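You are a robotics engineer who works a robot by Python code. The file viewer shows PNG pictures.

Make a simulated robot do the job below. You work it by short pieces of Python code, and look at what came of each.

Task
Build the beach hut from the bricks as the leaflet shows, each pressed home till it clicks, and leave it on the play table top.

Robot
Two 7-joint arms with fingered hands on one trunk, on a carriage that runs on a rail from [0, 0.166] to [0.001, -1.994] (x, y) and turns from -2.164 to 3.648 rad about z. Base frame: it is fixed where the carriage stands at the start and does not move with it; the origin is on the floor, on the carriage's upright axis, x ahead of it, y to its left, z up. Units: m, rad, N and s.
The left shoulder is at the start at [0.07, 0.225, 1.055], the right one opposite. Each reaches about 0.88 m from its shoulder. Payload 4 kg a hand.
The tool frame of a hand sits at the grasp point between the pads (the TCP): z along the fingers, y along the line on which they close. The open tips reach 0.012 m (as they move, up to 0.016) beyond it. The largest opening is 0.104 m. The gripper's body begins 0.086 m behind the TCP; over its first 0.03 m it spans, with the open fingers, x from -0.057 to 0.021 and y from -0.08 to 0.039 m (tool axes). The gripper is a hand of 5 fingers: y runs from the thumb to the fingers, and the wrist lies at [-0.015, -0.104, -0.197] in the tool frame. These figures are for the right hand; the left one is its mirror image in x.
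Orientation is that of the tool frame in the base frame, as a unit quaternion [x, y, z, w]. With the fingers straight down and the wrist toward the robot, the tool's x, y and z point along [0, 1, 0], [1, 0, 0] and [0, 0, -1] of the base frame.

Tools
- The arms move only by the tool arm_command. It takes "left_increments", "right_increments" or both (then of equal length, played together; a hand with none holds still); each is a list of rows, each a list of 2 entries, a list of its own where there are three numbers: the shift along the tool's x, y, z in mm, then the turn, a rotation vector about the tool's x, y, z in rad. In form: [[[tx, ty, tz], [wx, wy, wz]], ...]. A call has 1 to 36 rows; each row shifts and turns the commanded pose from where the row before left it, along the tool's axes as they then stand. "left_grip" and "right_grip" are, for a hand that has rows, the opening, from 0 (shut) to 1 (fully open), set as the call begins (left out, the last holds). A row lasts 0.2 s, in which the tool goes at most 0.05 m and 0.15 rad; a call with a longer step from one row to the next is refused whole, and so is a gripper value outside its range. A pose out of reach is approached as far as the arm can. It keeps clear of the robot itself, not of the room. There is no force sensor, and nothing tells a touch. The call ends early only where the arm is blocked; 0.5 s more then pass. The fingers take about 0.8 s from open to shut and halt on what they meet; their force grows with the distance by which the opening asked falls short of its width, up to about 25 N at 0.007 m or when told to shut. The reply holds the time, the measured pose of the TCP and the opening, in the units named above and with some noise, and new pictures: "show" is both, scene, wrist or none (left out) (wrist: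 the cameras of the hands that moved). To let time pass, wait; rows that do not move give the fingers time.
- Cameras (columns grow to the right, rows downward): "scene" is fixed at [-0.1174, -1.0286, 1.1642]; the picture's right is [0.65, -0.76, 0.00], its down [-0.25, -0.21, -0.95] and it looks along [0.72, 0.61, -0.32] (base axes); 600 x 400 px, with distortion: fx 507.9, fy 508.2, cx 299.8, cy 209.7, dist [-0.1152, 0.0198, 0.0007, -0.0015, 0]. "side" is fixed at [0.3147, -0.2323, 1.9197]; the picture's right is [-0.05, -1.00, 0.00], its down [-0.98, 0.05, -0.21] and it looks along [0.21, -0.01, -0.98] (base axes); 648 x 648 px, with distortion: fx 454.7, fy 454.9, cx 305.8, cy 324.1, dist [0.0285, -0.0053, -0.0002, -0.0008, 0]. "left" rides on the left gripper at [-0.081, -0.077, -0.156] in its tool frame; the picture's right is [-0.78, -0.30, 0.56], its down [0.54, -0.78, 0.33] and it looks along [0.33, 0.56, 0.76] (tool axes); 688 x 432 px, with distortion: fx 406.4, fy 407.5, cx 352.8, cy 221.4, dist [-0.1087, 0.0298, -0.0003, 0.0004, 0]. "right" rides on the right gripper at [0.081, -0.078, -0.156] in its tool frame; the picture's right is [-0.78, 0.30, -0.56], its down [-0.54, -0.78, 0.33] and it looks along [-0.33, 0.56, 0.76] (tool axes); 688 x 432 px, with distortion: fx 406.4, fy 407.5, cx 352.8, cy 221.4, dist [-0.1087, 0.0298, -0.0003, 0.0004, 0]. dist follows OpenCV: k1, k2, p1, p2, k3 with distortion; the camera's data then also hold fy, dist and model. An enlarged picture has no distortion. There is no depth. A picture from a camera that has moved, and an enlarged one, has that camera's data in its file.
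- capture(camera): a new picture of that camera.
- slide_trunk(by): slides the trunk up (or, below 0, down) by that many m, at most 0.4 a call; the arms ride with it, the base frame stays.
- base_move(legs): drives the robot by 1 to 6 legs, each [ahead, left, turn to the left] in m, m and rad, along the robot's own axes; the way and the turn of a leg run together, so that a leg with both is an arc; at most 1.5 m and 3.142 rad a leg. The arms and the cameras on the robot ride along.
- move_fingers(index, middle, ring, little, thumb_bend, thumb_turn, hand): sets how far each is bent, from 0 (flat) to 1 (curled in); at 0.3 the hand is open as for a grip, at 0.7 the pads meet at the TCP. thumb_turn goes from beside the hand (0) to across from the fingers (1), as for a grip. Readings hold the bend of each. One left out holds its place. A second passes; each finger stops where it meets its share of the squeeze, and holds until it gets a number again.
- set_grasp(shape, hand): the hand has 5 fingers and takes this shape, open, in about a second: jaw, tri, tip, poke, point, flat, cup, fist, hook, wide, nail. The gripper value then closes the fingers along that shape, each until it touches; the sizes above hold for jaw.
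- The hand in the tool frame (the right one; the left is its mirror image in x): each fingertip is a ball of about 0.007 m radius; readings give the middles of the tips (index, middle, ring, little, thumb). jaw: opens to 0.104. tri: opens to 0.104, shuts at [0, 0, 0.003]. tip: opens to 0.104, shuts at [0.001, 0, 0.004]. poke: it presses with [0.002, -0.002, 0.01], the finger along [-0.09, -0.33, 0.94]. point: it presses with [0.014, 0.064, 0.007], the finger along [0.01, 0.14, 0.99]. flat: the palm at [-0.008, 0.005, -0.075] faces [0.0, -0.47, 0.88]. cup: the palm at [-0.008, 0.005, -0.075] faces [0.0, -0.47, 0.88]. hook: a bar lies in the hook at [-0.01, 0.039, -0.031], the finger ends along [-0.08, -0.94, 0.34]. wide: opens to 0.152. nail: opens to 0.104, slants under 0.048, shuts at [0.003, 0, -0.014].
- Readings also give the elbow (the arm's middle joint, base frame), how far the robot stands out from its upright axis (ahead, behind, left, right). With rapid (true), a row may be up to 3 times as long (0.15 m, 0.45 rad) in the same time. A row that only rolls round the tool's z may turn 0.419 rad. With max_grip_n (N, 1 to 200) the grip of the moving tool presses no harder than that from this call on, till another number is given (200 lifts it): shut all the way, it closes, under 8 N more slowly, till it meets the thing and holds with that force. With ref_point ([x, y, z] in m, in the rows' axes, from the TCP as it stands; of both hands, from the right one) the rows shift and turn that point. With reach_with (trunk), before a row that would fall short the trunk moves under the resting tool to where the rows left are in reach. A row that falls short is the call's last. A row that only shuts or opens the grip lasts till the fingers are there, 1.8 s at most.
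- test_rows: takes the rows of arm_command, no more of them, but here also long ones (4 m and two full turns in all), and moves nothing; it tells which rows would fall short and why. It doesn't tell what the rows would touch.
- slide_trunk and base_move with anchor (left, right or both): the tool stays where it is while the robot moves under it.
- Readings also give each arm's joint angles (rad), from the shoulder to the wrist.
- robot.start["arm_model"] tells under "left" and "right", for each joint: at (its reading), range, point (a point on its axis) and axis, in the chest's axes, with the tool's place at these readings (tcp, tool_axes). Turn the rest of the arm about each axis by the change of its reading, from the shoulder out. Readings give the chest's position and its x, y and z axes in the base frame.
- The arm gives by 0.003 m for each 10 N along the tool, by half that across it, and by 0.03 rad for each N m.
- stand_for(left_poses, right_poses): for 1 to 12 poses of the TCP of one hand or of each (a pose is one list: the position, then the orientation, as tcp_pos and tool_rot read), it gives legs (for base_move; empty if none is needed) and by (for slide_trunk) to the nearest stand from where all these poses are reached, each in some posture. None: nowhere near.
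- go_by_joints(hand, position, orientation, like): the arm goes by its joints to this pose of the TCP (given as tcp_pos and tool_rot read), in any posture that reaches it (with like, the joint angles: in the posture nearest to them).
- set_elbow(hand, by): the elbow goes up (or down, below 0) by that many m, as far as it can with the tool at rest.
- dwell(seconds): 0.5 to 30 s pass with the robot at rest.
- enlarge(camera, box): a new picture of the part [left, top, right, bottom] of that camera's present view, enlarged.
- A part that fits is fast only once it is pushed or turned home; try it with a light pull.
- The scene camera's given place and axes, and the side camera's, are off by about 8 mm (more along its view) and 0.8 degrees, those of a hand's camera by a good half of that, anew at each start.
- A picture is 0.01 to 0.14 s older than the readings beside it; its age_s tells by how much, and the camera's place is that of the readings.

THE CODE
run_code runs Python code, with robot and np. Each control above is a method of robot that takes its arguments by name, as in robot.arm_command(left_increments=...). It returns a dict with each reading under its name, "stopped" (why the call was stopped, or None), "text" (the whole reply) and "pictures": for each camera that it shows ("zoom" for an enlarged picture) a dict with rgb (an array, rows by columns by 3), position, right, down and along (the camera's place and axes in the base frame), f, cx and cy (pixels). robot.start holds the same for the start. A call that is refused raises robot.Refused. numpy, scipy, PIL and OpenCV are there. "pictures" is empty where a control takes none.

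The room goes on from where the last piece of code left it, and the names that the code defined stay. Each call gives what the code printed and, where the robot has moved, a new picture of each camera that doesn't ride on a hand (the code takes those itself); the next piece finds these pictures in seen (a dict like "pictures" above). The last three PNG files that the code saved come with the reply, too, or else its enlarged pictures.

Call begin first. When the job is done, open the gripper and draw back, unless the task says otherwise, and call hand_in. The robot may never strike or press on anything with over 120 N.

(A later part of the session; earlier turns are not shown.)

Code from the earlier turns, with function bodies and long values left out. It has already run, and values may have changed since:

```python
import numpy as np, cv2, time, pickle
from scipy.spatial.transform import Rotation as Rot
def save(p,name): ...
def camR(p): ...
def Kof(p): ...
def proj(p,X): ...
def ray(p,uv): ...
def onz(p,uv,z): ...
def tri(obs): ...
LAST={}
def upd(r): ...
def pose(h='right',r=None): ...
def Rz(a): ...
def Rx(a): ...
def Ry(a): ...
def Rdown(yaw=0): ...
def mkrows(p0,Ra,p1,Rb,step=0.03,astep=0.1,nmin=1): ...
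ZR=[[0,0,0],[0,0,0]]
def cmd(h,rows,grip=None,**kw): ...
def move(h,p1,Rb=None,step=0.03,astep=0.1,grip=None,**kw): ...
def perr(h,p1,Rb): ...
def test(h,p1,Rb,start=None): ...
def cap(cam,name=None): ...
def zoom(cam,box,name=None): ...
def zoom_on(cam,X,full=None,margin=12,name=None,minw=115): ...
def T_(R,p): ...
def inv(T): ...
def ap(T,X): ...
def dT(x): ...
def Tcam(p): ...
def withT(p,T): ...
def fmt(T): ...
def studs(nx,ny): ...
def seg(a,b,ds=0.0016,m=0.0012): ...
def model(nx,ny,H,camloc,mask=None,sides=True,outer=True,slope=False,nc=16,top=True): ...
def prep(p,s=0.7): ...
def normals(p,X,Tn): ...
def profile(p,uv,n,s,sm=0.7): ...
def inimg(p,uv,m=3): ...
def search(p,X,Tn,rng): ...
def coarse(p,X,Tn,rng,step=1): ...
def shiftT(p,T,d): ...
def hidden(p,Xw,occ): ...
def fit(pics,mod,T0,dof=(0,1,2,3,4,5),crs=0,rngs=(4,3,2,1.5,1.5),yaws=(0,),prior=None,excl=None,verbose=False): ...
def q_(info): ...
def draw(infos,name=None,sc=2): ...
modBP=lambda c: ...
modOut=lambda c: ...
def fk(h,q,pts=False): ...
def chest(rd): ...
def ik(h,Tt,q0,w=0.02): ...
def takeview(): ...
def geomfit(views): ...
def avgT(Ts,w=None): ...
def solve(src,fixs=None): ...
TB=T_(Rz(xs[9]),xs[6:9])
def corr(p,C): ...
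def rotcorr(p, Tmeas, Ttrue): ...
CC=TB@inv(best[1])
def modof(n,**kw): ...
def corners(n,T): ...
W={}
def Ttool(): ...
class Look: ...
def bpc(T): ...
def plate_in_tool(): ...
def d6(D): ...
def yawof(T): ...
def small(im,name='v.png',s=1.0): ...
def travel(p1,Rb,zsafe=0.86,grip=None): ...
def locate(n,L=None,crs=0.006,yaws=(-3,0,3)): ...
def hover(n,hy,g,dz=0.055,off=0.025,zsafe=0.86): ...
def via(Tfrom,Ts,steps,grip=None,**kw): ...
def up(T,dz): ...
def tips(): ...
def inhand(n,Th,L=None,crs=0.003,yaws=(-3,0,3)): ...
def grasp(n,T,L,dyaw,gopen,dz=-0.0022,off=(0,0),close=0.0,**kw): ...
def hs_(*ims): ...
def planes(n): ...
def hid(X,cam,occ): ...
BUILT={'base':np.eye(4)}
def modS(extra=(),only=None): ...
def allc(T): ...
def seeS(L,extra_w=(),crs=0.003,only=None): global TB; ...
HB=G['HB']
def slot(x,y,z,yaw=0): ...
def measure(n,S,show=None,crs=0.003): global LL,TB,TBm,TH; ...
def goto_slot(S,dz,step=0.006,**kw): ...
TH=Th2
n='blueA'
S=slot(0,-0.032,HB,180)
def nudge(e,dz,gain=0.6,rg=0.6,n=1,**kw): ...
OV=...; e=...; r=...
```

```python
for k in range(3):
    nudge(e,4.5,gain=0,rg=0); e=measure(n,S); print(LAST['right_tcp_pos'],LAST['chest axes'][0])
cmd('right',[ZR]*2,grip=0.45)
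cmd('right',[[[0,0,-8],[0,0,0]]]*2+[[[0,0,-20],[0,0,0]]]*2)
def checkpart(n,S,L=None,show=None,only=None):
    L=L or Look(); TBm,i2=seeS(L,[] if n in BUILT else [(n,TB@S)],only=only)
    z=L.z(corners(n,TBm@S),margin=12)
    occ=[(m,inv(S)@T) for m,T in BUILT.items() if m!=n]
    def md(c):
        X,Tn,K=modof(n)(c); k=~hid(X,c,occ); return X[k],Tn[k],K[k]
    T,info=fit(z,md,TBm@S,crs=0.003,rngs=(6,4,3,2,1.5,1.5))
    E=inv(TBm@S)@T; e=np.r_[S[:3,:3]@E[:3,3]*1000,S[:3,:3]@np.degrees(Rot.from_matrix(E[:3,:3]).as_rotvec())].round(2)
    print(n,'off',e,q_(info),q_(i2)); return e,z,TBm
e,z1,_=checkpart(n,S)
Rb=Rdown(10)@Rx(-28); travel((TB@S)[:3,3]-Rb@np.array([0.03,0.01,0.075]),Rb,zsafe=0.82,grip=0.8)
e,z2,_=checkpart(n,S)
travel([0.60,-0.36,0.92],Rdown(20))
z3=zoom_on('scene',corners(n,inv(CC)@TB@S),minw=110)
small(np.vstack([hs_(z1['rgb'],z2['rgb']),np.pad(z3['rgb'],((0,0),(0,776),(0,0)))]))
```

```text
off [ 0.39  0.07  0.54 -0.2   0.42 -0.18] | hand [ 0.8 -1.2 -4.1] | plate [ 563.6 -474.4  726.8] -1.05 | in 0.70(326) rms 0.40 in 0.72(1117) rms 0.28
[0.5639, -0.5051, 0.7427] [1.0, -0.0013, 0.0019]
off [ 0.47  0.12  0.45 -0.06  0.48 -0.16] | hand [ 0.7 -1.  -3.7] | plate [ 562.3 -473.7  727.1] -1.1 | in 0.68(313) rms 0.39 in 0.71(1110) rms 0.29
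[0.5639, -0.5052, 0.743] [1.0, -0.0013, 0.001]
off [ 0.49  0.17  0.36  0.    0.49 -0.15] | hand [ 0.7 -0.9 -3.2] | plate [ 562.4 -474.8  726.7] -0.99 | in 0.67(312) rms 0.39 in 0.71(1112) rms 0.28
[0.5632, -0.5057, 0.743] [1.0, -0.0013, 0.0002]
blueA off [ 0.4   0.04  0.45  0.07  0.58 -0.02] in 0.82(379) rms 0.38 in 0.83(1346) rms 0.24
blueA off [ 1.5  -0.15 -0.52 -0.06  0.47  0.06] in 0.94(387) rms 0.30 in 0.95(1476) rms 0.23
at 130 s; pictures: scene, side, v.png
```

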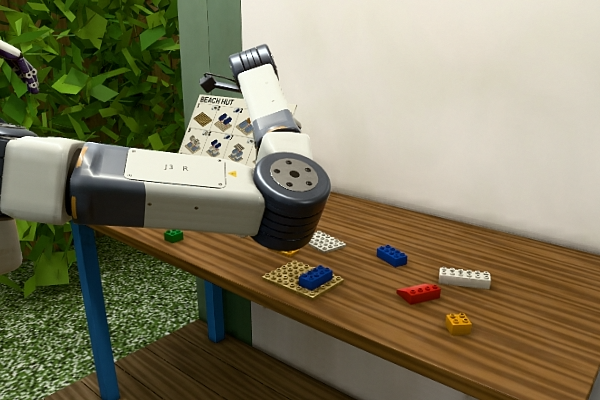

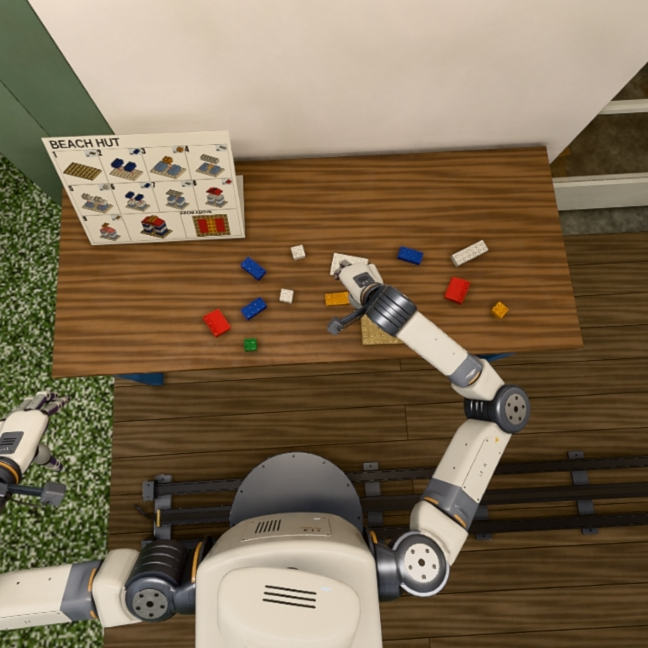

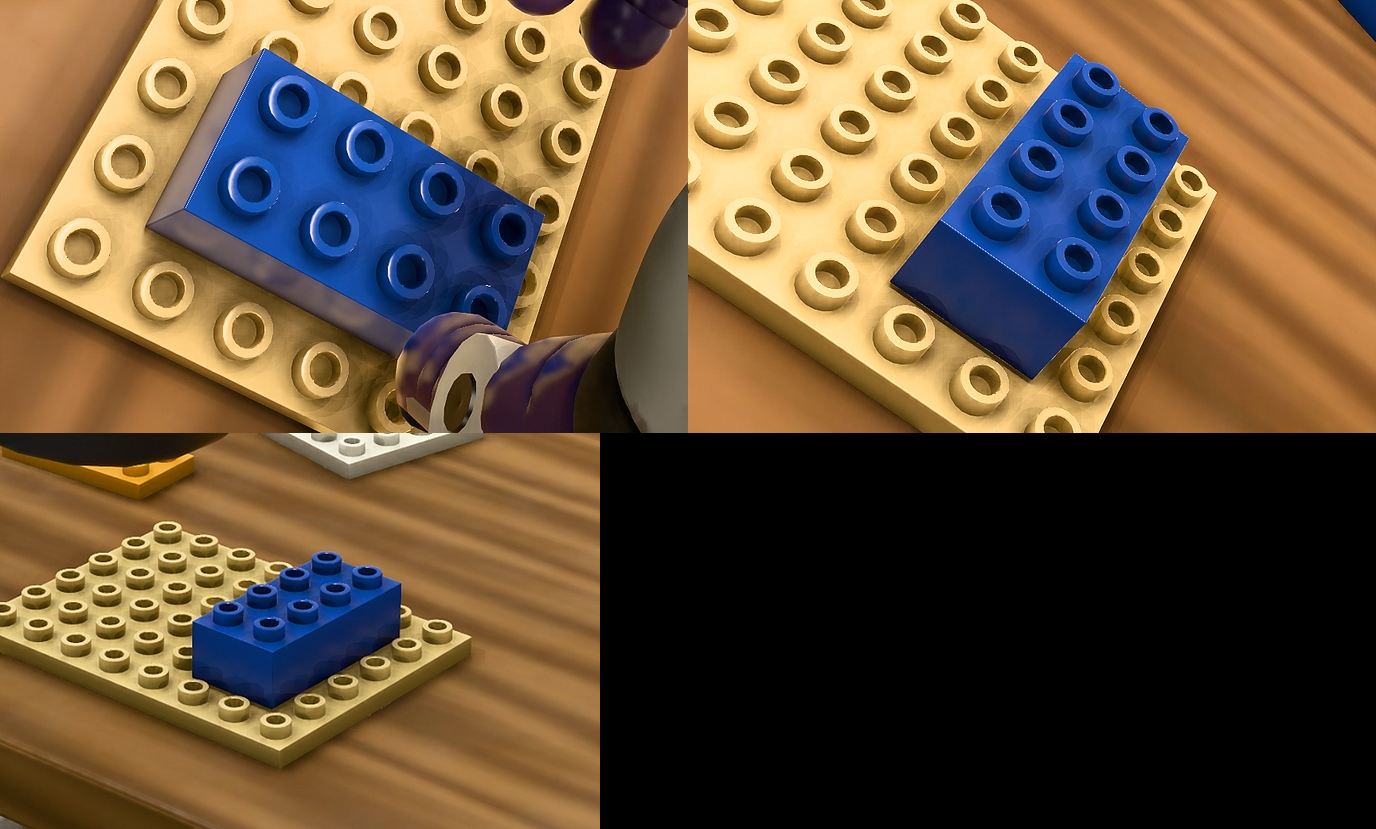

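```python
def reg(z,only=('base',),extra=(),crs=0.003,T0=None):
    """re-express a picture in the hut's frame, by fitting the parts named in it"""
    T,info=fit(z,modS(extra,only),TB if T0 is None else T0,crs=crs,rngs=(5,4,3,2,1.5,1.5))
    return withT(z,inv(T)@Tcam(z)),info
z3c=corr(z3,CC)
zs=[]
for z in (z1,z2,z3c):
    zz,info=reg(z,extra=[(n,S)]); zs.append(zz); print(q_(info))
def partfit(n,S,zs,dof=(0,1,2,3,4,5),kinds=(0,1,2,3,4)):
    occ=[(m,inv(S)@T) for m,T in BUILT.items() if m!=n]
    def md(c):
        X,Tn,K=modof(n)(c); k=~hid(X,c,occ)&np.isin(K,kinds); return X[k],Tn[k],K[k]
    T,info=fit(zs,md,S,dof=dof,rngs=(8,6,4,3,2,1.5,1.5))
    E=inv(S)@T; e=np.r_[S[:3,:3]@E[:3,3]*1000,S[:3,:3]@np.degrees(Rot.from_matrix(E[:3,:3]).as_rotvec())].round(2)
    return e,info
for zz in zs:
    e,info=partfit(n,S,[zz],(2,3,4)); print(e,q_(info))
e,info=partfit(n,S,zs); print('all',e,q_(info))
e,info=partfit(n,S,zs,kinds=(0,1)); print('studs',e,q_(info))
for i in info: pass
e,info=partfit(n,S,zs)
print([[round(float(np.median(i['e'][(i['K']==k)&(i['w']>0.3)])),2) for k in range(5)] for i in info])
small(cv2.resize(z2['rgb'][200:420,150:450],None,fx=3,fy=3,interpolation=cv2.INTER_CUBIC))
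```

```text
in 0.43(707) rms 0.29
in 0.56(871) rms 0.23
in 0.91(1352) rms 0.26
[ 0.   -0.    0.84  0.11  0.75 -0.  ] in 0.68(315) rms 0.41
[ 0.    0.    0.75 -0.23  0.84  0.  ] in 0.89(366) rms 0.31
[ 0.    0.    0.74  0.17  0.7  -0.  ] in 0.82(380) rms 0.34
all [ 0.19  0.02  0.62 -0.01  0.74  0.09] in 0.81(374) rms 0.41 in 0.88(364) rms 0.32 in 0.81(376) rms 0.33
studs [ 0.18  0.04  0.62 -0.08  0.75  0.07] in 0.89(228) rms 0.36 in 0.98(251) rms 0.26 in 0.96(247) rms 0.28
[[-0.36, 0.08, -0.08, 0.24, 0.42], [-0.06, -0.04, 0.32, 0.1, 0.59], [0.16, -0.05, -0.04, -0.28, 1.06]]
at 130 s; pictures: v.png
```

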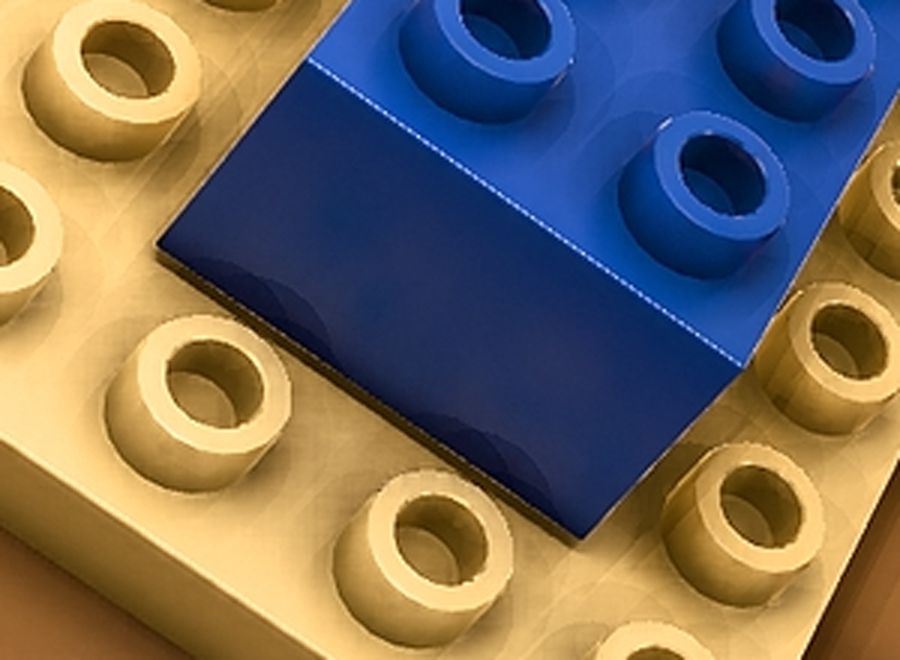

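```python
r=upd(robot.set_grasp(shape='poke',hand='right')); print(r['right_fingertips'],r['right_bend'])
def seat(n,S,L=None,show=None,quiet=False):
    L=L or Look(); z=L.z(allc(TB),margin=6)
    global TBm,LL
    zz,i2=reg(z,extra=[] if n in BUILT else [(n,S)],only=[m for m in BUILT if m!=n])
    TBm=i2[0]['T']; LL=L
    z=L.z(corners(n,TBm@S),margin=12); z=withT(z,inv(TBm)@Tcam(z))
    e,info=partfit(n,S,[z],(2,3,4))
    if not quiet: print(n,'seat z,rx,ry',e[2:5],q_(info),q_(i2),'tilt',LAST['chest axes'][0][2])
    if show: small(hs_(draw(info,sc=1),draw(i2,sc=1)),show)
    return e
Rb=Rdown(yawof(TB)+45); tipP=np.array([0.002,-0.002,0.010])
pt=ap(TB,[-0.016,-0.032,HB])
travel(pt+[0,0,0.02]-Rb@tipP,Rb,zsafe=0.82)
e=seat(n,S,show='v.png'); print(LAST['right_fingertips'][0], ap(inv(TBm)@LL.Tt,LAST['right_fingertips'][0]))
save(LL.full,'f.png')
```

```text
[[0.0019, 0.0038, 0.0035], [-0.009, -0.0024, -0.042], [-0.0251, -0.0072, -0.049], [-0.0375, -0.0083, -0.0572], [0.011, 0.0009, -0.038]] [0.69, 0.9, 0.91, 0.93, 1.0, 0.94]
blueA seat z,rx,ry [ 0.88 -0.11  1.31] in 0.50(207) rms 0.43 in 0.91(1438) rms 0.24 tilt 0.0
[0.0031, 0.0014, 0.0031] [-0.0136 -0.0302  0.0453]
at 134 s; pictures: scene, side, v.png, f.png
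```

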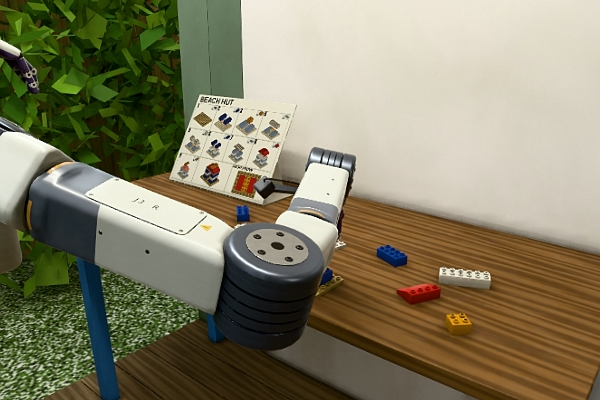

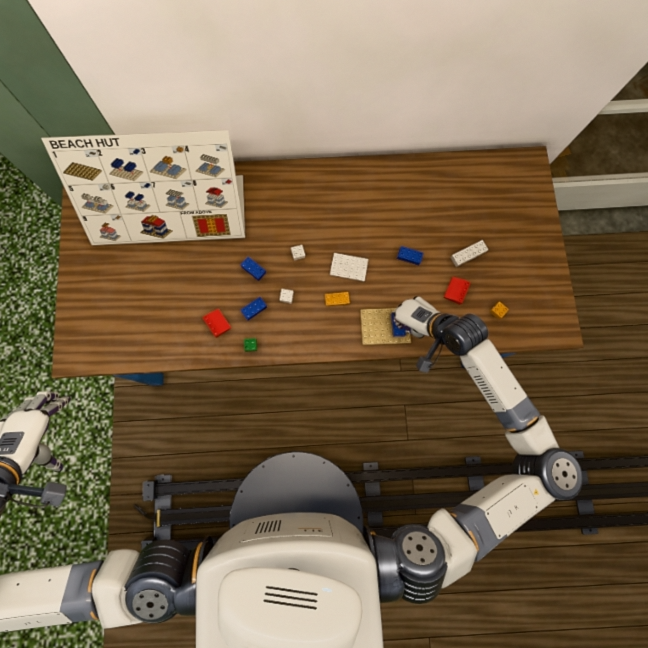

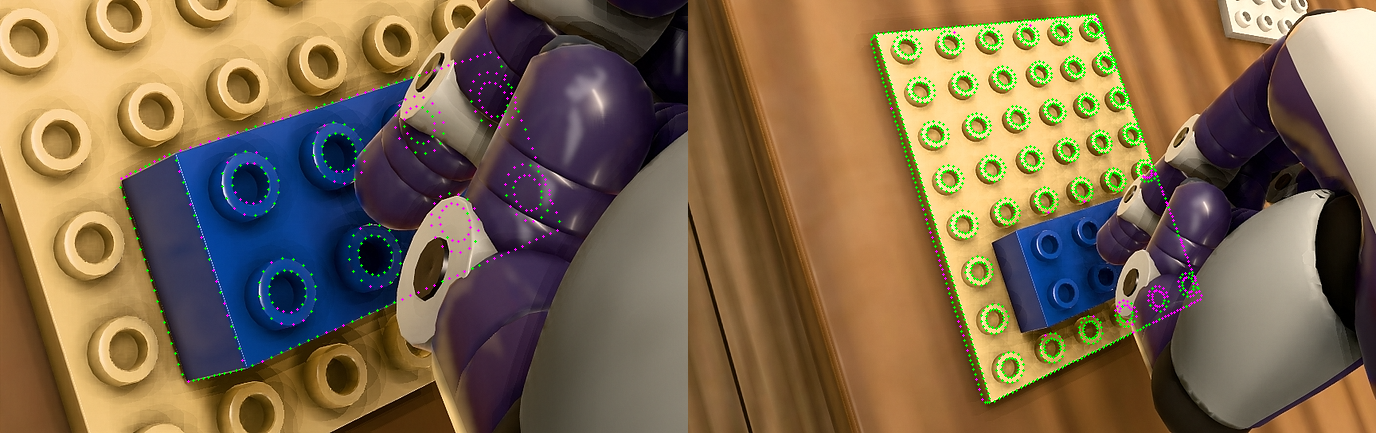

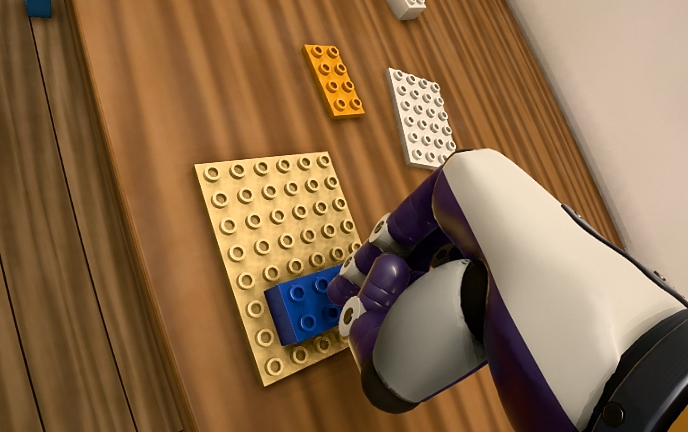

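```python
def tipS(): return ap(inv(TBm)@LL.Tt,LAST['right_fingertips'][0])*1000
def shiftS(d,step=0.004):
    A=LL.Tt; B=A.copy(); B[:3,3]+=TBm[:3,:3]@np.asarray(d,float)/1000
    return cmd('right',mkrows(A[:3,3],A[:3,:3],B[:3,3],B[:3,:3],step))
t=tipS(); shiftS([-16-t[0],-32-t[1],19.2+7+5-t[2]]); e=seat(n,S); print(tipS())
t=tipS(); shiftS([(-16-t[0])*.5,(-32-t[1])*.5,19.2+7+1-t[2]]); e=seat(n,S); print(tipS())
ov=0
for k in range(5):
    r=shiftS([0,0,-3],0.0015); ov+=3; e=seat(n,S,show='v.png'); print(ov,tipS().round(1),LAST['right_fingertips'][0],LAST['right_tcp_pos'])
    if r['stopped']: break
```

```text
blueA seat z,rx,ry [ 0.72 -0.09  1.45] in 0.42(172) rms 0.42 in 0.89(1382) rms 0.25 tilt 0.0
[-16.075  -30.7387  31.4888]
blueA seat z,rx,ry [ 0.65 -0.16  1.56] in 0.46(190) rms 0.41 in 0.87(1351) rms 0.24 tilt 0.0002
[-16.0759 -30.9598  27.7952]
blueA seat z,rx,ry [ 0.68 -0.14  1.5 ] in 0.41(171) rms 0.42 in 0.88(1375) rms 0.24 tilt 0.0003
3 [-15.7 -32.2  28.1] [0.0022, -0.0001, 0.0024] [0.5497, -0.5077, 0.7575]
blueA seat z,rx,ry [ 0.69 -0.24  1.58] in 0.46(188) rms 0.41 in 0.87(1347) rms 0.24 tilt 0.0009
6 [-16.5 -32.9  27.6] [0.0023, -0.0017, 0.0023] [0.5498, -0.5076, 0.757]
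blueA seat z,rx,ry [ 0.58  0.23 -0.63] in 0.33(136) rms 0.37 in 0.88(1365) rms 0.25 tilt 0.0008
9 [-18.7 -33.7  26.6] [0.0032, -0.0049, 0.0015] [0.5483, -0.5056, 0.7548]
blueA seat z,rx,ry [ 0.62  0.3  -0.61] in 0.34(141) rms 0.38 in 0.88(1367) rms 0.24 tilt 0.001
12 [-17.7 -34.5  26.9] [0.0022, -0.0063, 0.0003] [0.5497, -0.5033, 0.7544]
blueA seat z,rx,ry [ 0.52 -0.27 -0.76] in 0.36(150) rms 0.42 in 0.87(1354) rms 0.24 tilt 0.0012
15 [-19.2 -33.9  26.3] [0.0037, -0.0075, 0.0007] [0.5501, -0.5029, 0.7541]
at 140 s; pictures: scene, side, v.png
```

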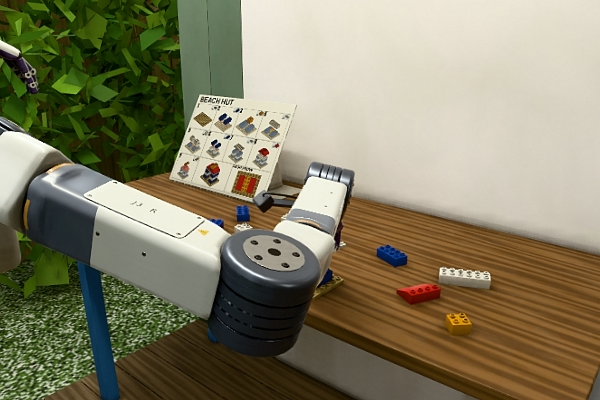

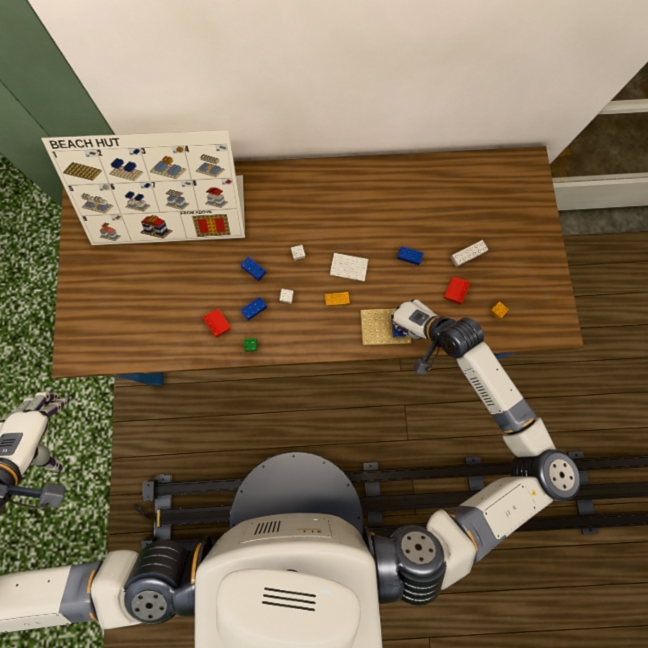

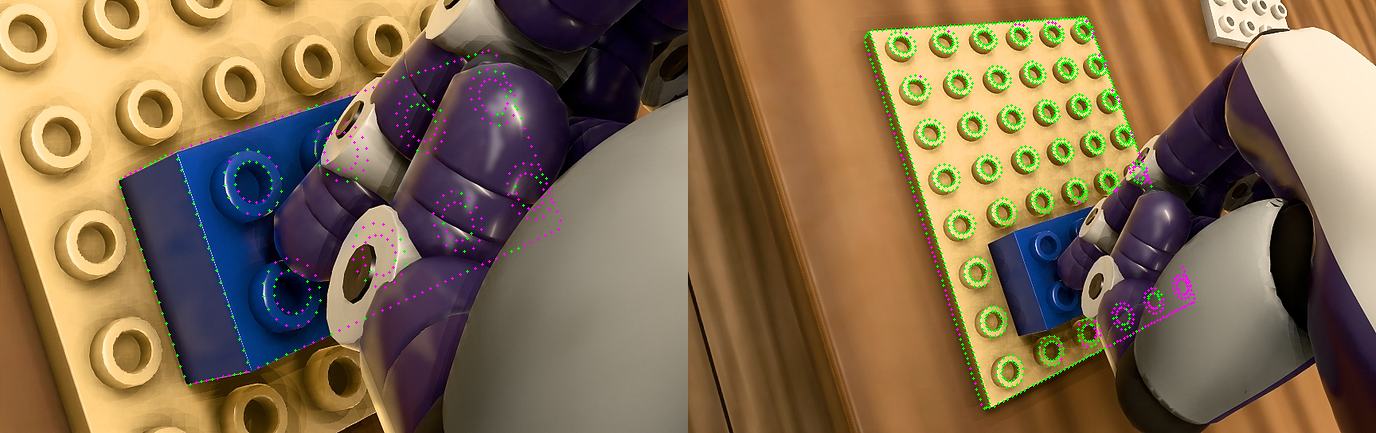

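```python
shiftS([0,0,15],0.004); shiftS([0,0,40],0.02)
def viewpose(c,yaw,ax=-20,ay=0,d=0.085):
    Rb=Rdown(yaw)@Rx(ax)@Ry(ay); p=c-Rb@np.array([0.04,0.01,d])
    top=max(T[2,3] for T in BUILT.values())+TB[2,3]
    low=ap(T_(Rb,p),[[sx,sy,0.012] for sx in(-0.02,0.02) for sy in(-0.068,0.068)])[:,2].min()
    if low<top+0.025: p[2]+=top+0.025-low
    return p,Rb
def verify(names,slots=None,vs=((5,-22),(70,-22)),show='v.png'):
    global TB
    slots=slots or {m:BUILT[m] for m in names}; Z={m:[] for m in names}
    c=np.mean([(TB@slots[m])[:3,3] for m in names],0)
    for vp in vs:
        p,Rb=viewpose(c,*vp); travel(p,Rb,zsafe=p[2]); L=Look()
        zz,i2=reg(L.z(allc(TB),margin=6),extra=[(m,slots[m]) for m in names if m not in BUILT],only=[m for m in BUILT if m not in names]); T=i2[0]['T']
        TB=T_(Rz(yawof(T)),[*T[:2,3],TB[2,3]])
        for m in names:
            z=L.z(corners(m,T@slots[m]),margin=10); Z[m].append(withT(z,inv(T)@Tcam(z)))
    out={}
    for m in names:
        es=[partfit(m,slots[m],[z],(2,3,4))[0][2:5] for z in Z[m]]
        e,info=partfit(m,slots[m],Z[m]); print(m,'each',*es,'| joint',e,q_(info)); out[m]=e
    if show: small(np.vstack([hs_(*[z['rgb'] for z in Z[m]]) for m in names]),show,1.0 if len(names)==1 else 0.7)
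    return Z
Z=verify([n],{n:S})
```

```text
blueA each [ 0.15 -0.46 -0.32] [ 0.18 -0.   -0.42] | joint [-0.08 -0.13  0.28 -0.27 -0.4  -0.03] in 0.86(397) rms 0.33 in 0.75(345) rms 0.35
at 147 s; pictures: scene, side, v.png
```

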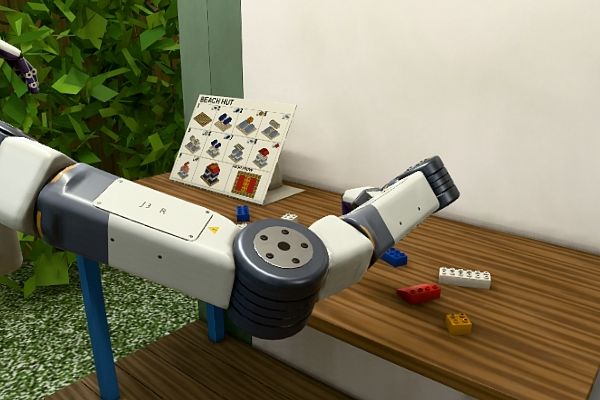

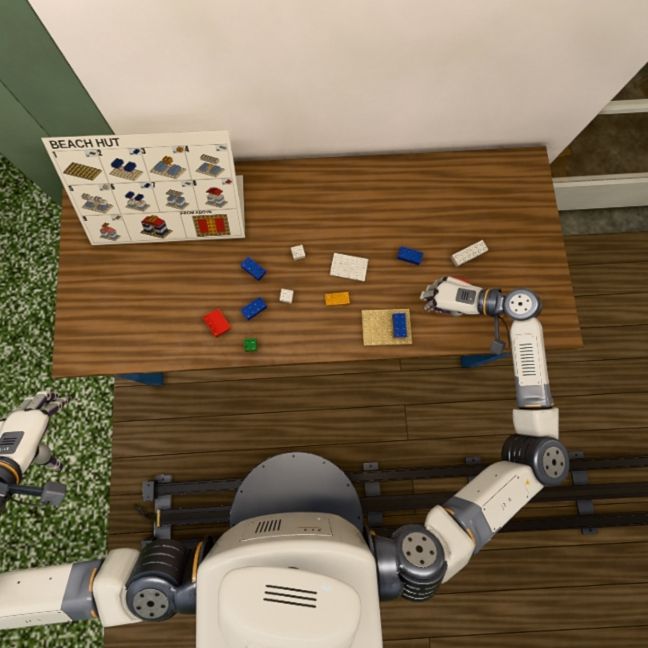

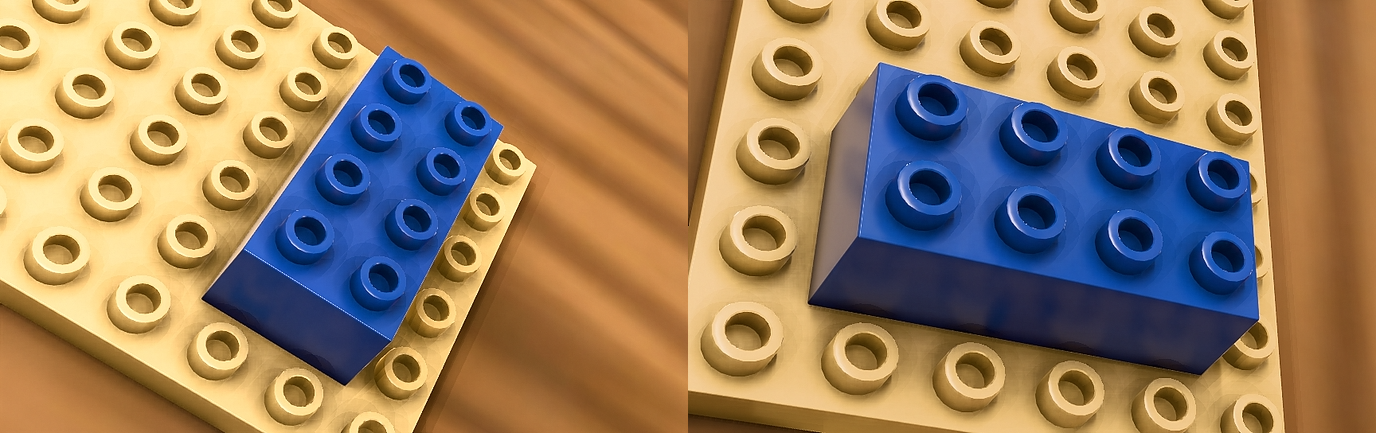

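```python
FD=np.array([-0.09,-0.33,0.94]); FD/=np.linalg.norm(FD)
def Rpoke(yaw,k=1.0):
    v=np.cross(FD,[0,0,1.]); w=v/np.linalg.norm(v)*np.arccos(FD[2])*k
    return Rdown(yaw)@Rot.from_rotvec(w).as_matrix()
def look_hut(pend=()):
    global TBm,LL,TB
    LL=Look(); zz,i2=reg(LL.z(allc(TB),margin=6),extra=pend,crs=0.004); TBm=i2[0]['T']
    g=i2[0]['good']
    if g.sum()<250 or g.mean()<0.4: print('weak hut fit',q_(i2))
    TB=T_(Rz(yawof(TBm)),[*TBm[:2,3],TB[2,3]])
    return i2
def press(pts,ov=15,yaw=30,pend=(),k=1.0,log=False,stp=3):
    """pts: (x,y,ztop) in mm in the hut's frame"""
    if LAST['right_shape']!='poke': upd(robot.set_grasp(shape='poke',hand='right'))
    Rb=Rpoke(yawof(TB)+yaw,k)
    for j,(x,y,zt) in enumerate(pts):
        tip=np.array(LAST['right_fingertips'][0]) if j==0 else np.array([0.002,0.001,0.003])
        p=ap(TB,np.array([x,y,zt+7+14])/1000)-Rb@tip
        travel(p,Rb,zsafe=p[2]+(0.02 if j==0 else 0.0))
        look_hut(pend); t=tipS(); shiftS([x-t[0],y-t[1],zt+7+6-t[2]])
        look_hut(pend); t=tipS(); shiftS([(x-t[0])*.5,(y-t[1])*.5,zt+7+1.5-t[2]])
        c0=LAST['chest axes'][0][2]; done=0
        while done<ov-1e-6:
            d=min(stp if log else 99,ov-done); r=shiftS([0,0,-d],0.002); done+=d
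            if log: look_hut(pend); print(done,tipS().round(1),(np.array(LAST['right_fingertips'][0])*1000).round(1),round(LAST['chest axes'][0][2]-c0,4))
            if r['stopped']: break
        if not r['stopped']:
            cmd('right',[ZR]*2); look_hut(pend); print('pressed',(x,y),'tip',tipS().round(1),'lean',round(LAST['chest axes'][0][2]-c0,4))
        shiftS([0,0,done+3],0.004); shiftS([0,0,14],0.007)
print(Rpoke(0)@FD)
press([(16,-32,19.2)],ov=15,pend=[(n,S)],log=True)
Z=verify([n],{n:S})
```

```text
[ 0.  0. -1.]
3 [ 18.7 -31.6  29. ] [1.7 0.3 3.5] 0.0009
6 [ 20.6 -30.2  28.7] [1.8 2.2 4. ] 0.0012
9 [ 20.1 -31.3  28.8] [1.3 0.8 3. ] 0.0013
12 [ 20.4 -31.2  28.8] [1.3 0.8 3. ] 0.002
15 [ 20.8 -31.4  28.5] [1.2 0.4 2.5] 0.0022
pressed (16, -32) tip [ 20.1 -31.5  28.8] lean 0.0026
blueA each [ 0.13 -0.38  0.28] [ 0.22 -0.1   0.22] | joint [ 0.01 -0.05  0.17 -0.44  0.19 -0.06] in 0.85(395) rms 0.31 in 0.75(348) rms 0.36
at 162 s; pictures: scene, side, v.png
```

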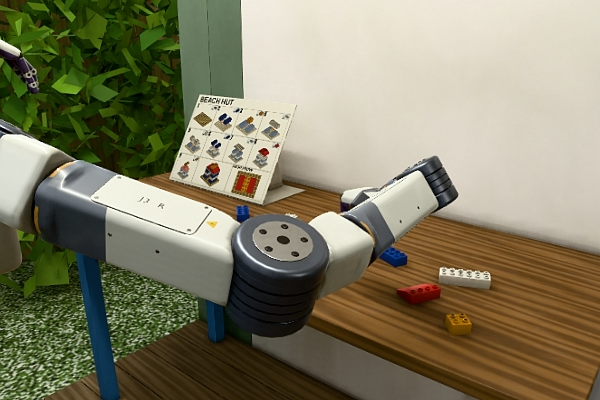

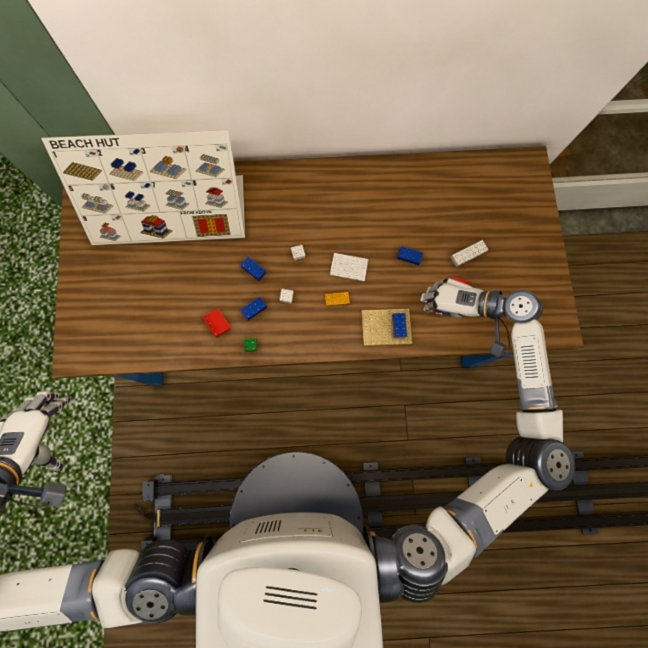

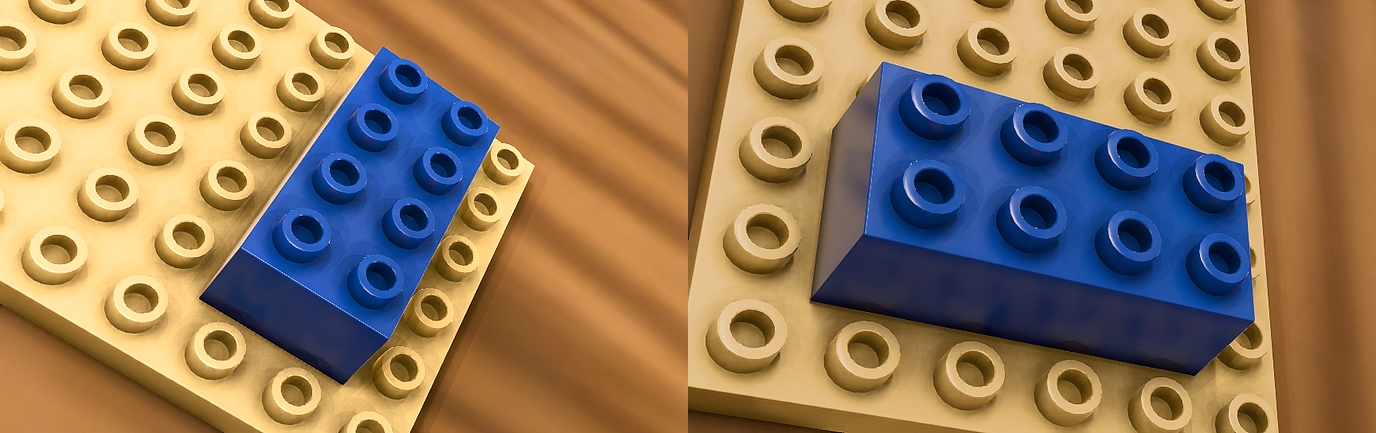

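```python
press([(-2,-32,19.2)],ov=19,pend=[(n,S)])
Z=verify([n],{n:S})
```

```text
pressed (-2, -32) tip [ -1.9 -32.8  23.5] lean 0.0028
blueA each [-0.   -0.35  0.14] [0.13 0.33 0.02] | joint [ 0.   -0.12  0.08 -0.32  0.01 -0.03] in 0.83(384) rms 0.34 in 0.72(332) rms 0.36
at 175 s; pictures: scene, side, v.png
```

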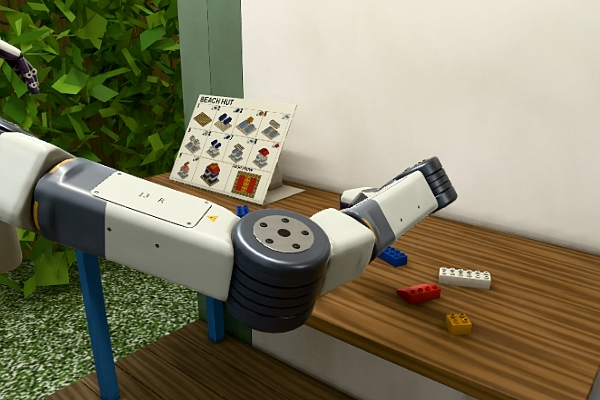

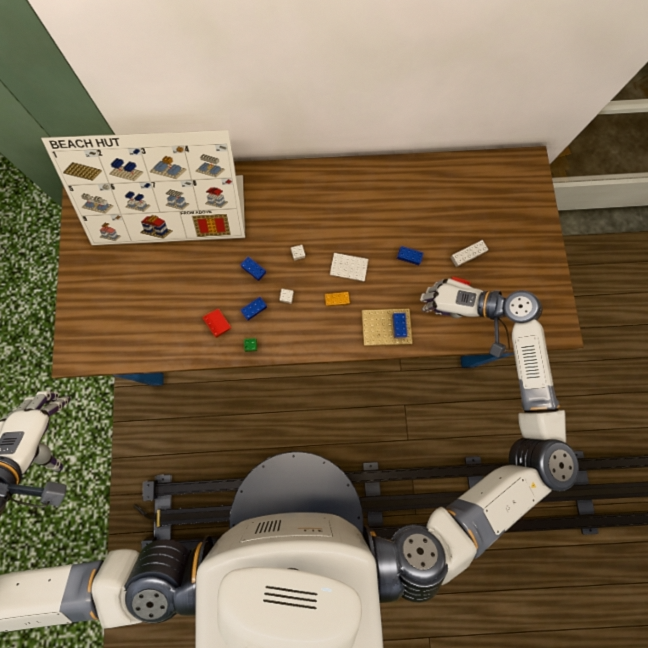

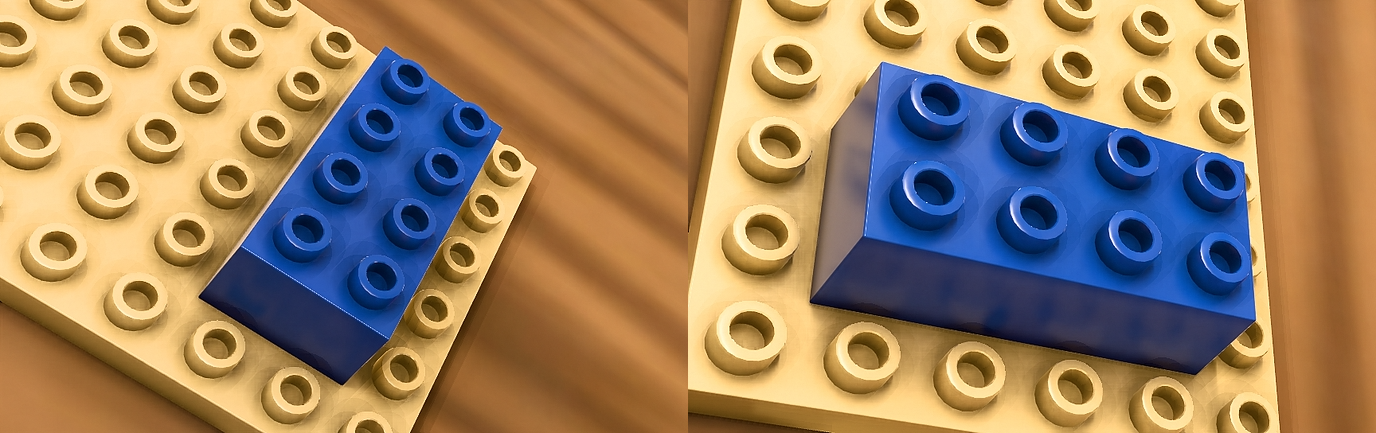

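```python
BUILT[n]=S
def pick(n,dyaw,gopen,dz=-0.0022,off=(0,0),shape='tri',hoff=0.025,lift=0.04,**kw):
    global TH
    if LAST['right_shape']!=shape: upd(robot.set_grasp(shape=shape,hand='right'))
    hover(n,yawof(W[n])+dyaw,min(1,gopen+0.1),off=hoff,zsafe=ZS())
    T,info,L=locate(n)
    assert info[0]['good'].mean()>0.6 and abs(T[2,3]-W[n][2,3])<0.004
    W[n]=T
    Tg,Th,L=grasp(n,T,L,dyaw,gopen,dz,off)
    r=cmd('right',[ZR]*4,grip=0.0,**kw)
    cmd('right',[[[0,0,-5],[0,0,0]]]*2+[[[0,0,-(lift-0.01)*500],[0,0,0]]]*2+[ZR]*3)
    TH,T2,info,L=inhand(n,Th,yaws=(-4,-2,0,2,4)); print('lifted',fmt(T2),d6(TH@inv(Th)),q_(info),LAST['right_finger_gap'],tips())
    small(hs_(draw(info,sc=1),L.full['rgb']))
def ZS(): return TB[2,3]+max(T[2,3] for T in BUILT.values())+0.065
def carry(n,S,dz=0.03):
    Tt=TB@up(S,dz)@inv(TH); print('hand yaw',round(yawof(Tt)-90,1))
    travel(Tt[:3,3],Tt[:3,:3],zsafe=ZS()); cmd('right',[ZR]*2)
    return measure(n,S,'v.png',crs=0.004)
n='blueB'; S=slot(0,0.032,HB,180)
pick(n,-90,0.5)
e=carry(n,S)
```

```text
blueB xyz 755.77 -559.32 738.91 mm yaw 68.66 ry 0.06 rx -0.11 in 0.97(447) rms 0.31
before closing [ 0.49  0.05 -0.56  0.34  0.23  0.05] in 0.72(335) rms 0.28
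lifted xyz 754.09 -557.96 778.95 mm yaw 68.44 ry -0.77 rx 0.56 [ 0.27 -1.1  -0.57  0.57  0.95  0.11] in 0.66(305) rms 0.31 0.0228 [[9.2, 18.0, 4.5], [-7.7, 18.4, 2.9], [0.3, -21.6, 3.0]]
hand yaw 88.8
off [ 1.04 -1.26 29.98 -0.27 -0.35 -1.1 ] | hand [-0.4 -0.9 -2. ] | plate [ 560.  -476.5  727.3] -1.23 | in 0.67(310) rms 0.36 in 0.66(1096) rms 0.29
at 190 s; pictures: scene, side, v.png
```

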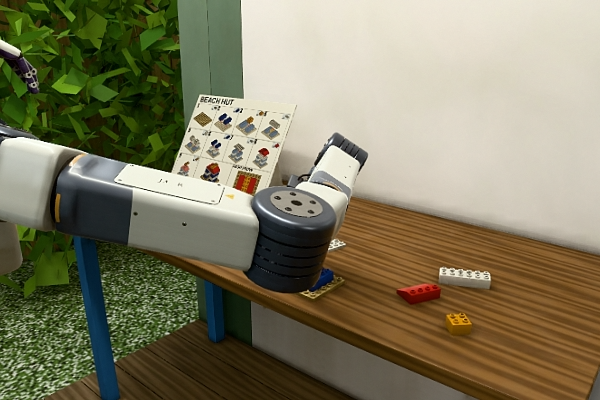

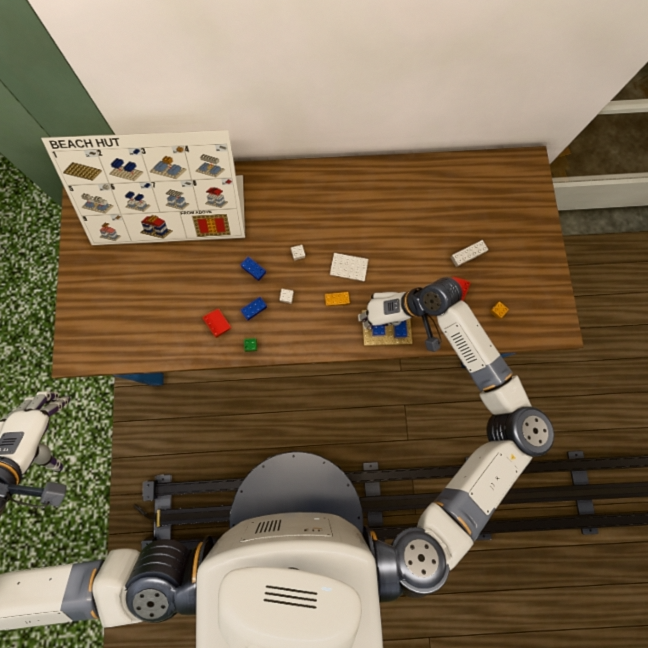

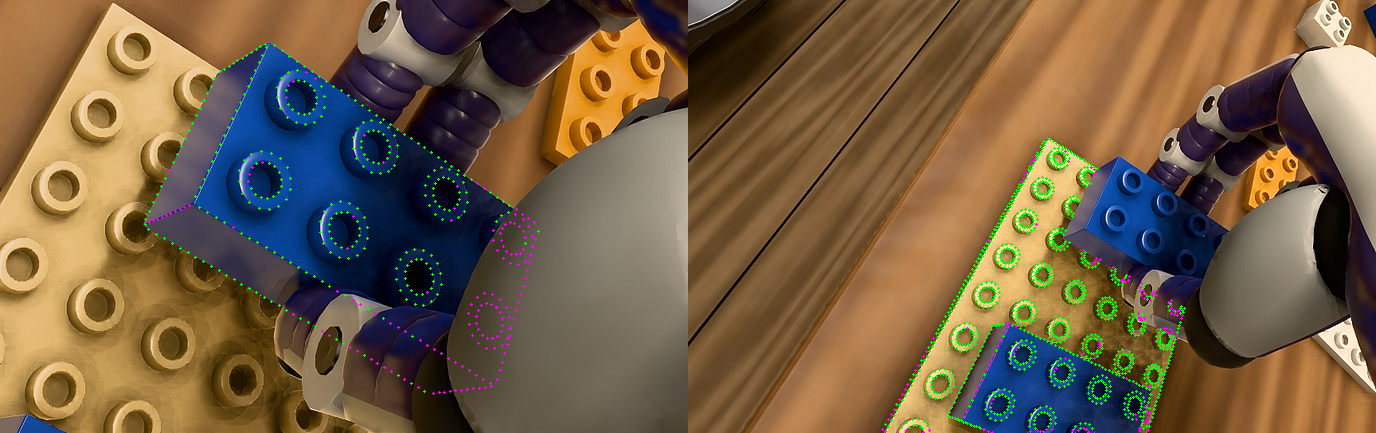

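```python
def engage(n,S,e,tol=0.6,atol=0.6):
    goto_slot(S,0.011); e=measure(n,S)
    for k in range(8):
        good=np.hypot(e[0],e[1])<tol and np.abs(e[3:]).max()<atol
        if good and e[2]<6.8: break
        nudge(e,float(np.clip(5.8-e[2],-4,1.5)),gain=0.65,rg=0.7); e=measure(n,S)
    else: raise RuntimeError('not aligned')
    ov=0
    for k in range(6):
        z0=e[2]; nudge(e,-1.5,gain=0.5 if z0>4.3 else 0,rg=0); e=measure(n,S,'v.png')
        if z0-e[2]<0.4 and e[2]<4.6: ov=1.5; break
    return e,ov
def push(n,S,e,ov,maxov=18,stp=2.0,zok=0.9):
    h0=TH[2,3]
    while ov<maxov-0.1:
        z0=e[2]; r=nudge(e,-stp,gain=0,rg=0); e=measure(n,S,'v.png'); ov+=stp-(z0-e[2]); print('   ov %.1f lean %.4f'%(ov,LAST['chest axes'][0][2]))
        if r['stopped'] or e[2]<zok or TH[2,3]<h0-0.0035 or np.abs(e[3:5]).max()>3: break
    return e,ov
e,ov=engage(n,S,e)
if e[2]<3.7: e,ov=push(n,S,e,ov)
```

```text
off [-0.72 -0.63 10.63  0.09 -0.05 -0.09] | hand [-0.4 -0.9 -2. ] | plate [ 559.4 -476.   726.7] -1.15 | in 0.66(305) rms 0.37 in 0.60(909) rms 0.31
off [-0.04 -0.22  7.25  0.21 -0.04 -0.05] | hand [-0.4 -0.9 -2. ] | plate [ 559.8 -476.4  726.6] -1.22 | in 0.66(307) rms 0.36 in 0.60(941) rms 0.30
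off [-0.23 -0.48  6.06 -0.17  0.37 -0.12] | hand [-0.4 -0.8 -2. ] | plate [ 559.7 -476.6  726.7] -1.23 | in 0.66(306) rms 0.36 in 0.58(927) rms 0.30
off [-0.17 -0.59  4.75 -0.13  0.21 -0.11] | hand [-0.4 -0.9 -2.1] | plate [ 560.  -475.8  726.3] -1.25 | in 0.67(311) rms 0.40 in 0.58(922) rms 0.29
off [ 0.5   0.27  3.09  0.01 -0.01 -0.13] | hand [-0.4 -1.  -2.1] | plate [ 559.9 -476.9  726.1] -1.25 | in 0.65(299) rms 0.36 in 0.57(943) rms 0.30
off [ 0.48  0.31  3.01 -0.16 -0.19 -0.24] | hand [-0.5 -1.  -2.2] | plate [ 559.8 -476.8  726. ] -1.23 | in 0.66(307) rms 0.38 in 0.57(947) rms 0.29
off [ 0.49  0.32  2.87 -0.   -0.12 -0.14] | hand [-0.5 -1.  -2.3] | plate [ 560.4 -477.   726.3] -1.27 | in 0.67(310) rms 0.37 in 0.58(937) rms 0.29
   ov 3.4 lean 0.0005
off [ 0.57  0.31  2.71  0.05 -0.07 -0.12] | hand [-0.5 -1.  -2.5] | plate [ 560.5 -476.8  726.3] -1.26 | in 0.64(297) rms 0.36 in 0.58(941) rms 0.29
   ov 5.2 lean 0.0009
off [ 0.54  0.28  2.6   0.1  -0.12 -0.14] | hand [-0.5 -1.2 -2.7] | plate [ 559.6 -476.2  726.4] -1.21 | in 0.66(306) rms 0.37 in 0.56(906) rms 0.30
   ov 7.1 lean 0.0015
off [ 0.6   0.34  2.46  0.03 -0.   -0.11] | hand [-0.8 -1.1 -2.8] | plate [ 559.1 -476.1  726.4] -1.21 | in 0.63(293) rms 0.35 in 0.57(937) rms 0.31
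   ov 8.9 lean 0.0018
off [ 0.53  0.3   2.48 -0.02 -0.13 -0.22] | hand [-0.8 -1.4 -3.1] | plate [ 559.3 -476.7  726.9] -1.2 | in 0.68(313) rms 0.37 in 0.57(927) rms 0.29
   ov 11.0 lean 0.0020
off [ 0.51  0.23  2.48  0.07 -0.23 -0.25] | hand [-0.8 -1.5 -3.4] | plate [ 559.3 -477.1  726.7] -1.19 | in 0.66(307) rms 0.39 in 0.57(920) rms 0.28
   ov 13.0 lean 0.0024
off [ 0.56  0.28  2.24  0.14 -0.04 -0.17] | hand [-0.9 -1.7 -3.6] | plate [ 560.4 -476.2  726.6] -1.21 | in 0.66(305) rms 0.37 in 0.56(893) rms 0.29
   ov 14.7 lean 0.0026
off [ 0.55  0.18 -0.4   0.19  0.09 -0.15] | hand [-0.8 -2.  -3.6] | plate [ 559.4 -476.5  726.8] -1.25 | in 0.66(305) rms 0.37 in 0.58(945) rms 0.30
   ov 14.1 lean 0.0025
at 198 s; pictures: scene, side, v.png
```

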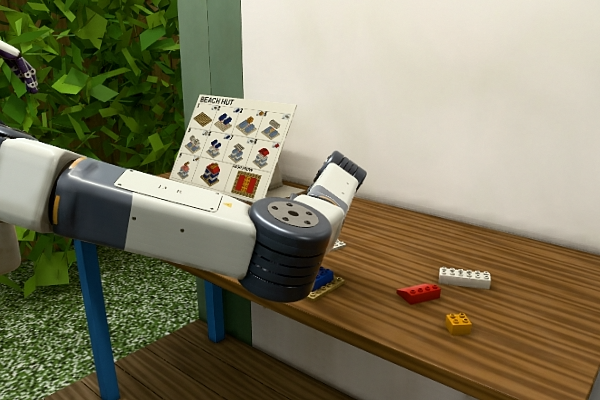

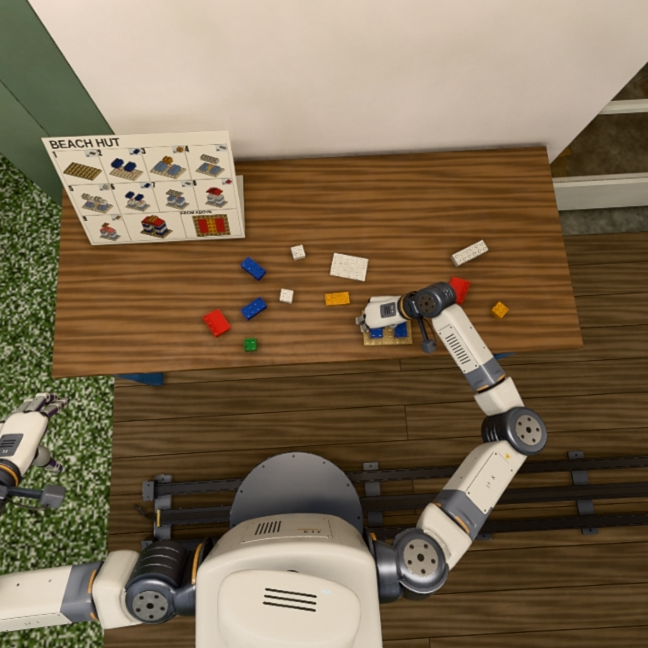

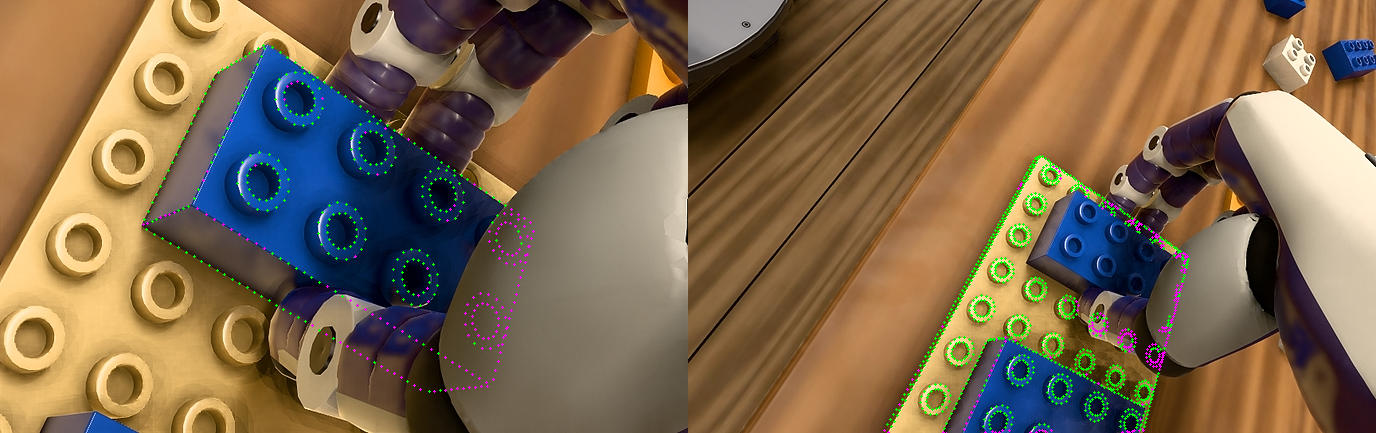

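```python
BIAS=0.0007
def inhand(n,Th,L=None,crs=0.003,yaws=(-3,0,3)):
    L=L or Look(); T0=L.Tt@Th; z=L.z(corners(n,T0),margin=12)
    T,info=fit(z,modof(n),T0,crs=crs,yaws=yaws,rngs=(8,6,4,3,2,1.5,1.5))
    T=T.copy(); d=z['position']-T[:3,3]; T[:3,3]+=BIAS*d/np.linalg.norm(d)
    return inv(L.Tt)@T,T,info,L
def release(ov,g):
    if ov>2.5: shiftS([0,0,ov-2.5],0.004)
    cmd('right',[ZR]*3,grip=g); shiftS([0,0,18],0.006); shiftS([0,0,22],0.011)
release(ov,0.43)
press([(-1,32,19.2)],ov=18,pend=[(n,S)])
Z=verify([n],{n:S})
```

```text
pressed (-1, 32) tip [-1.6 31.7 23.3] lean 0.0027
blueB each [ 0.06 -0.33  0.15] [0.11 0.23 0.13] | joint [ 0.05 -0.09  0.05 -0.37  0.08 -0.09] in 0.86(396) rms 0.31 in 0.75(347) rms 0.36
at 219 s; pictures: scene, side, v.png
```

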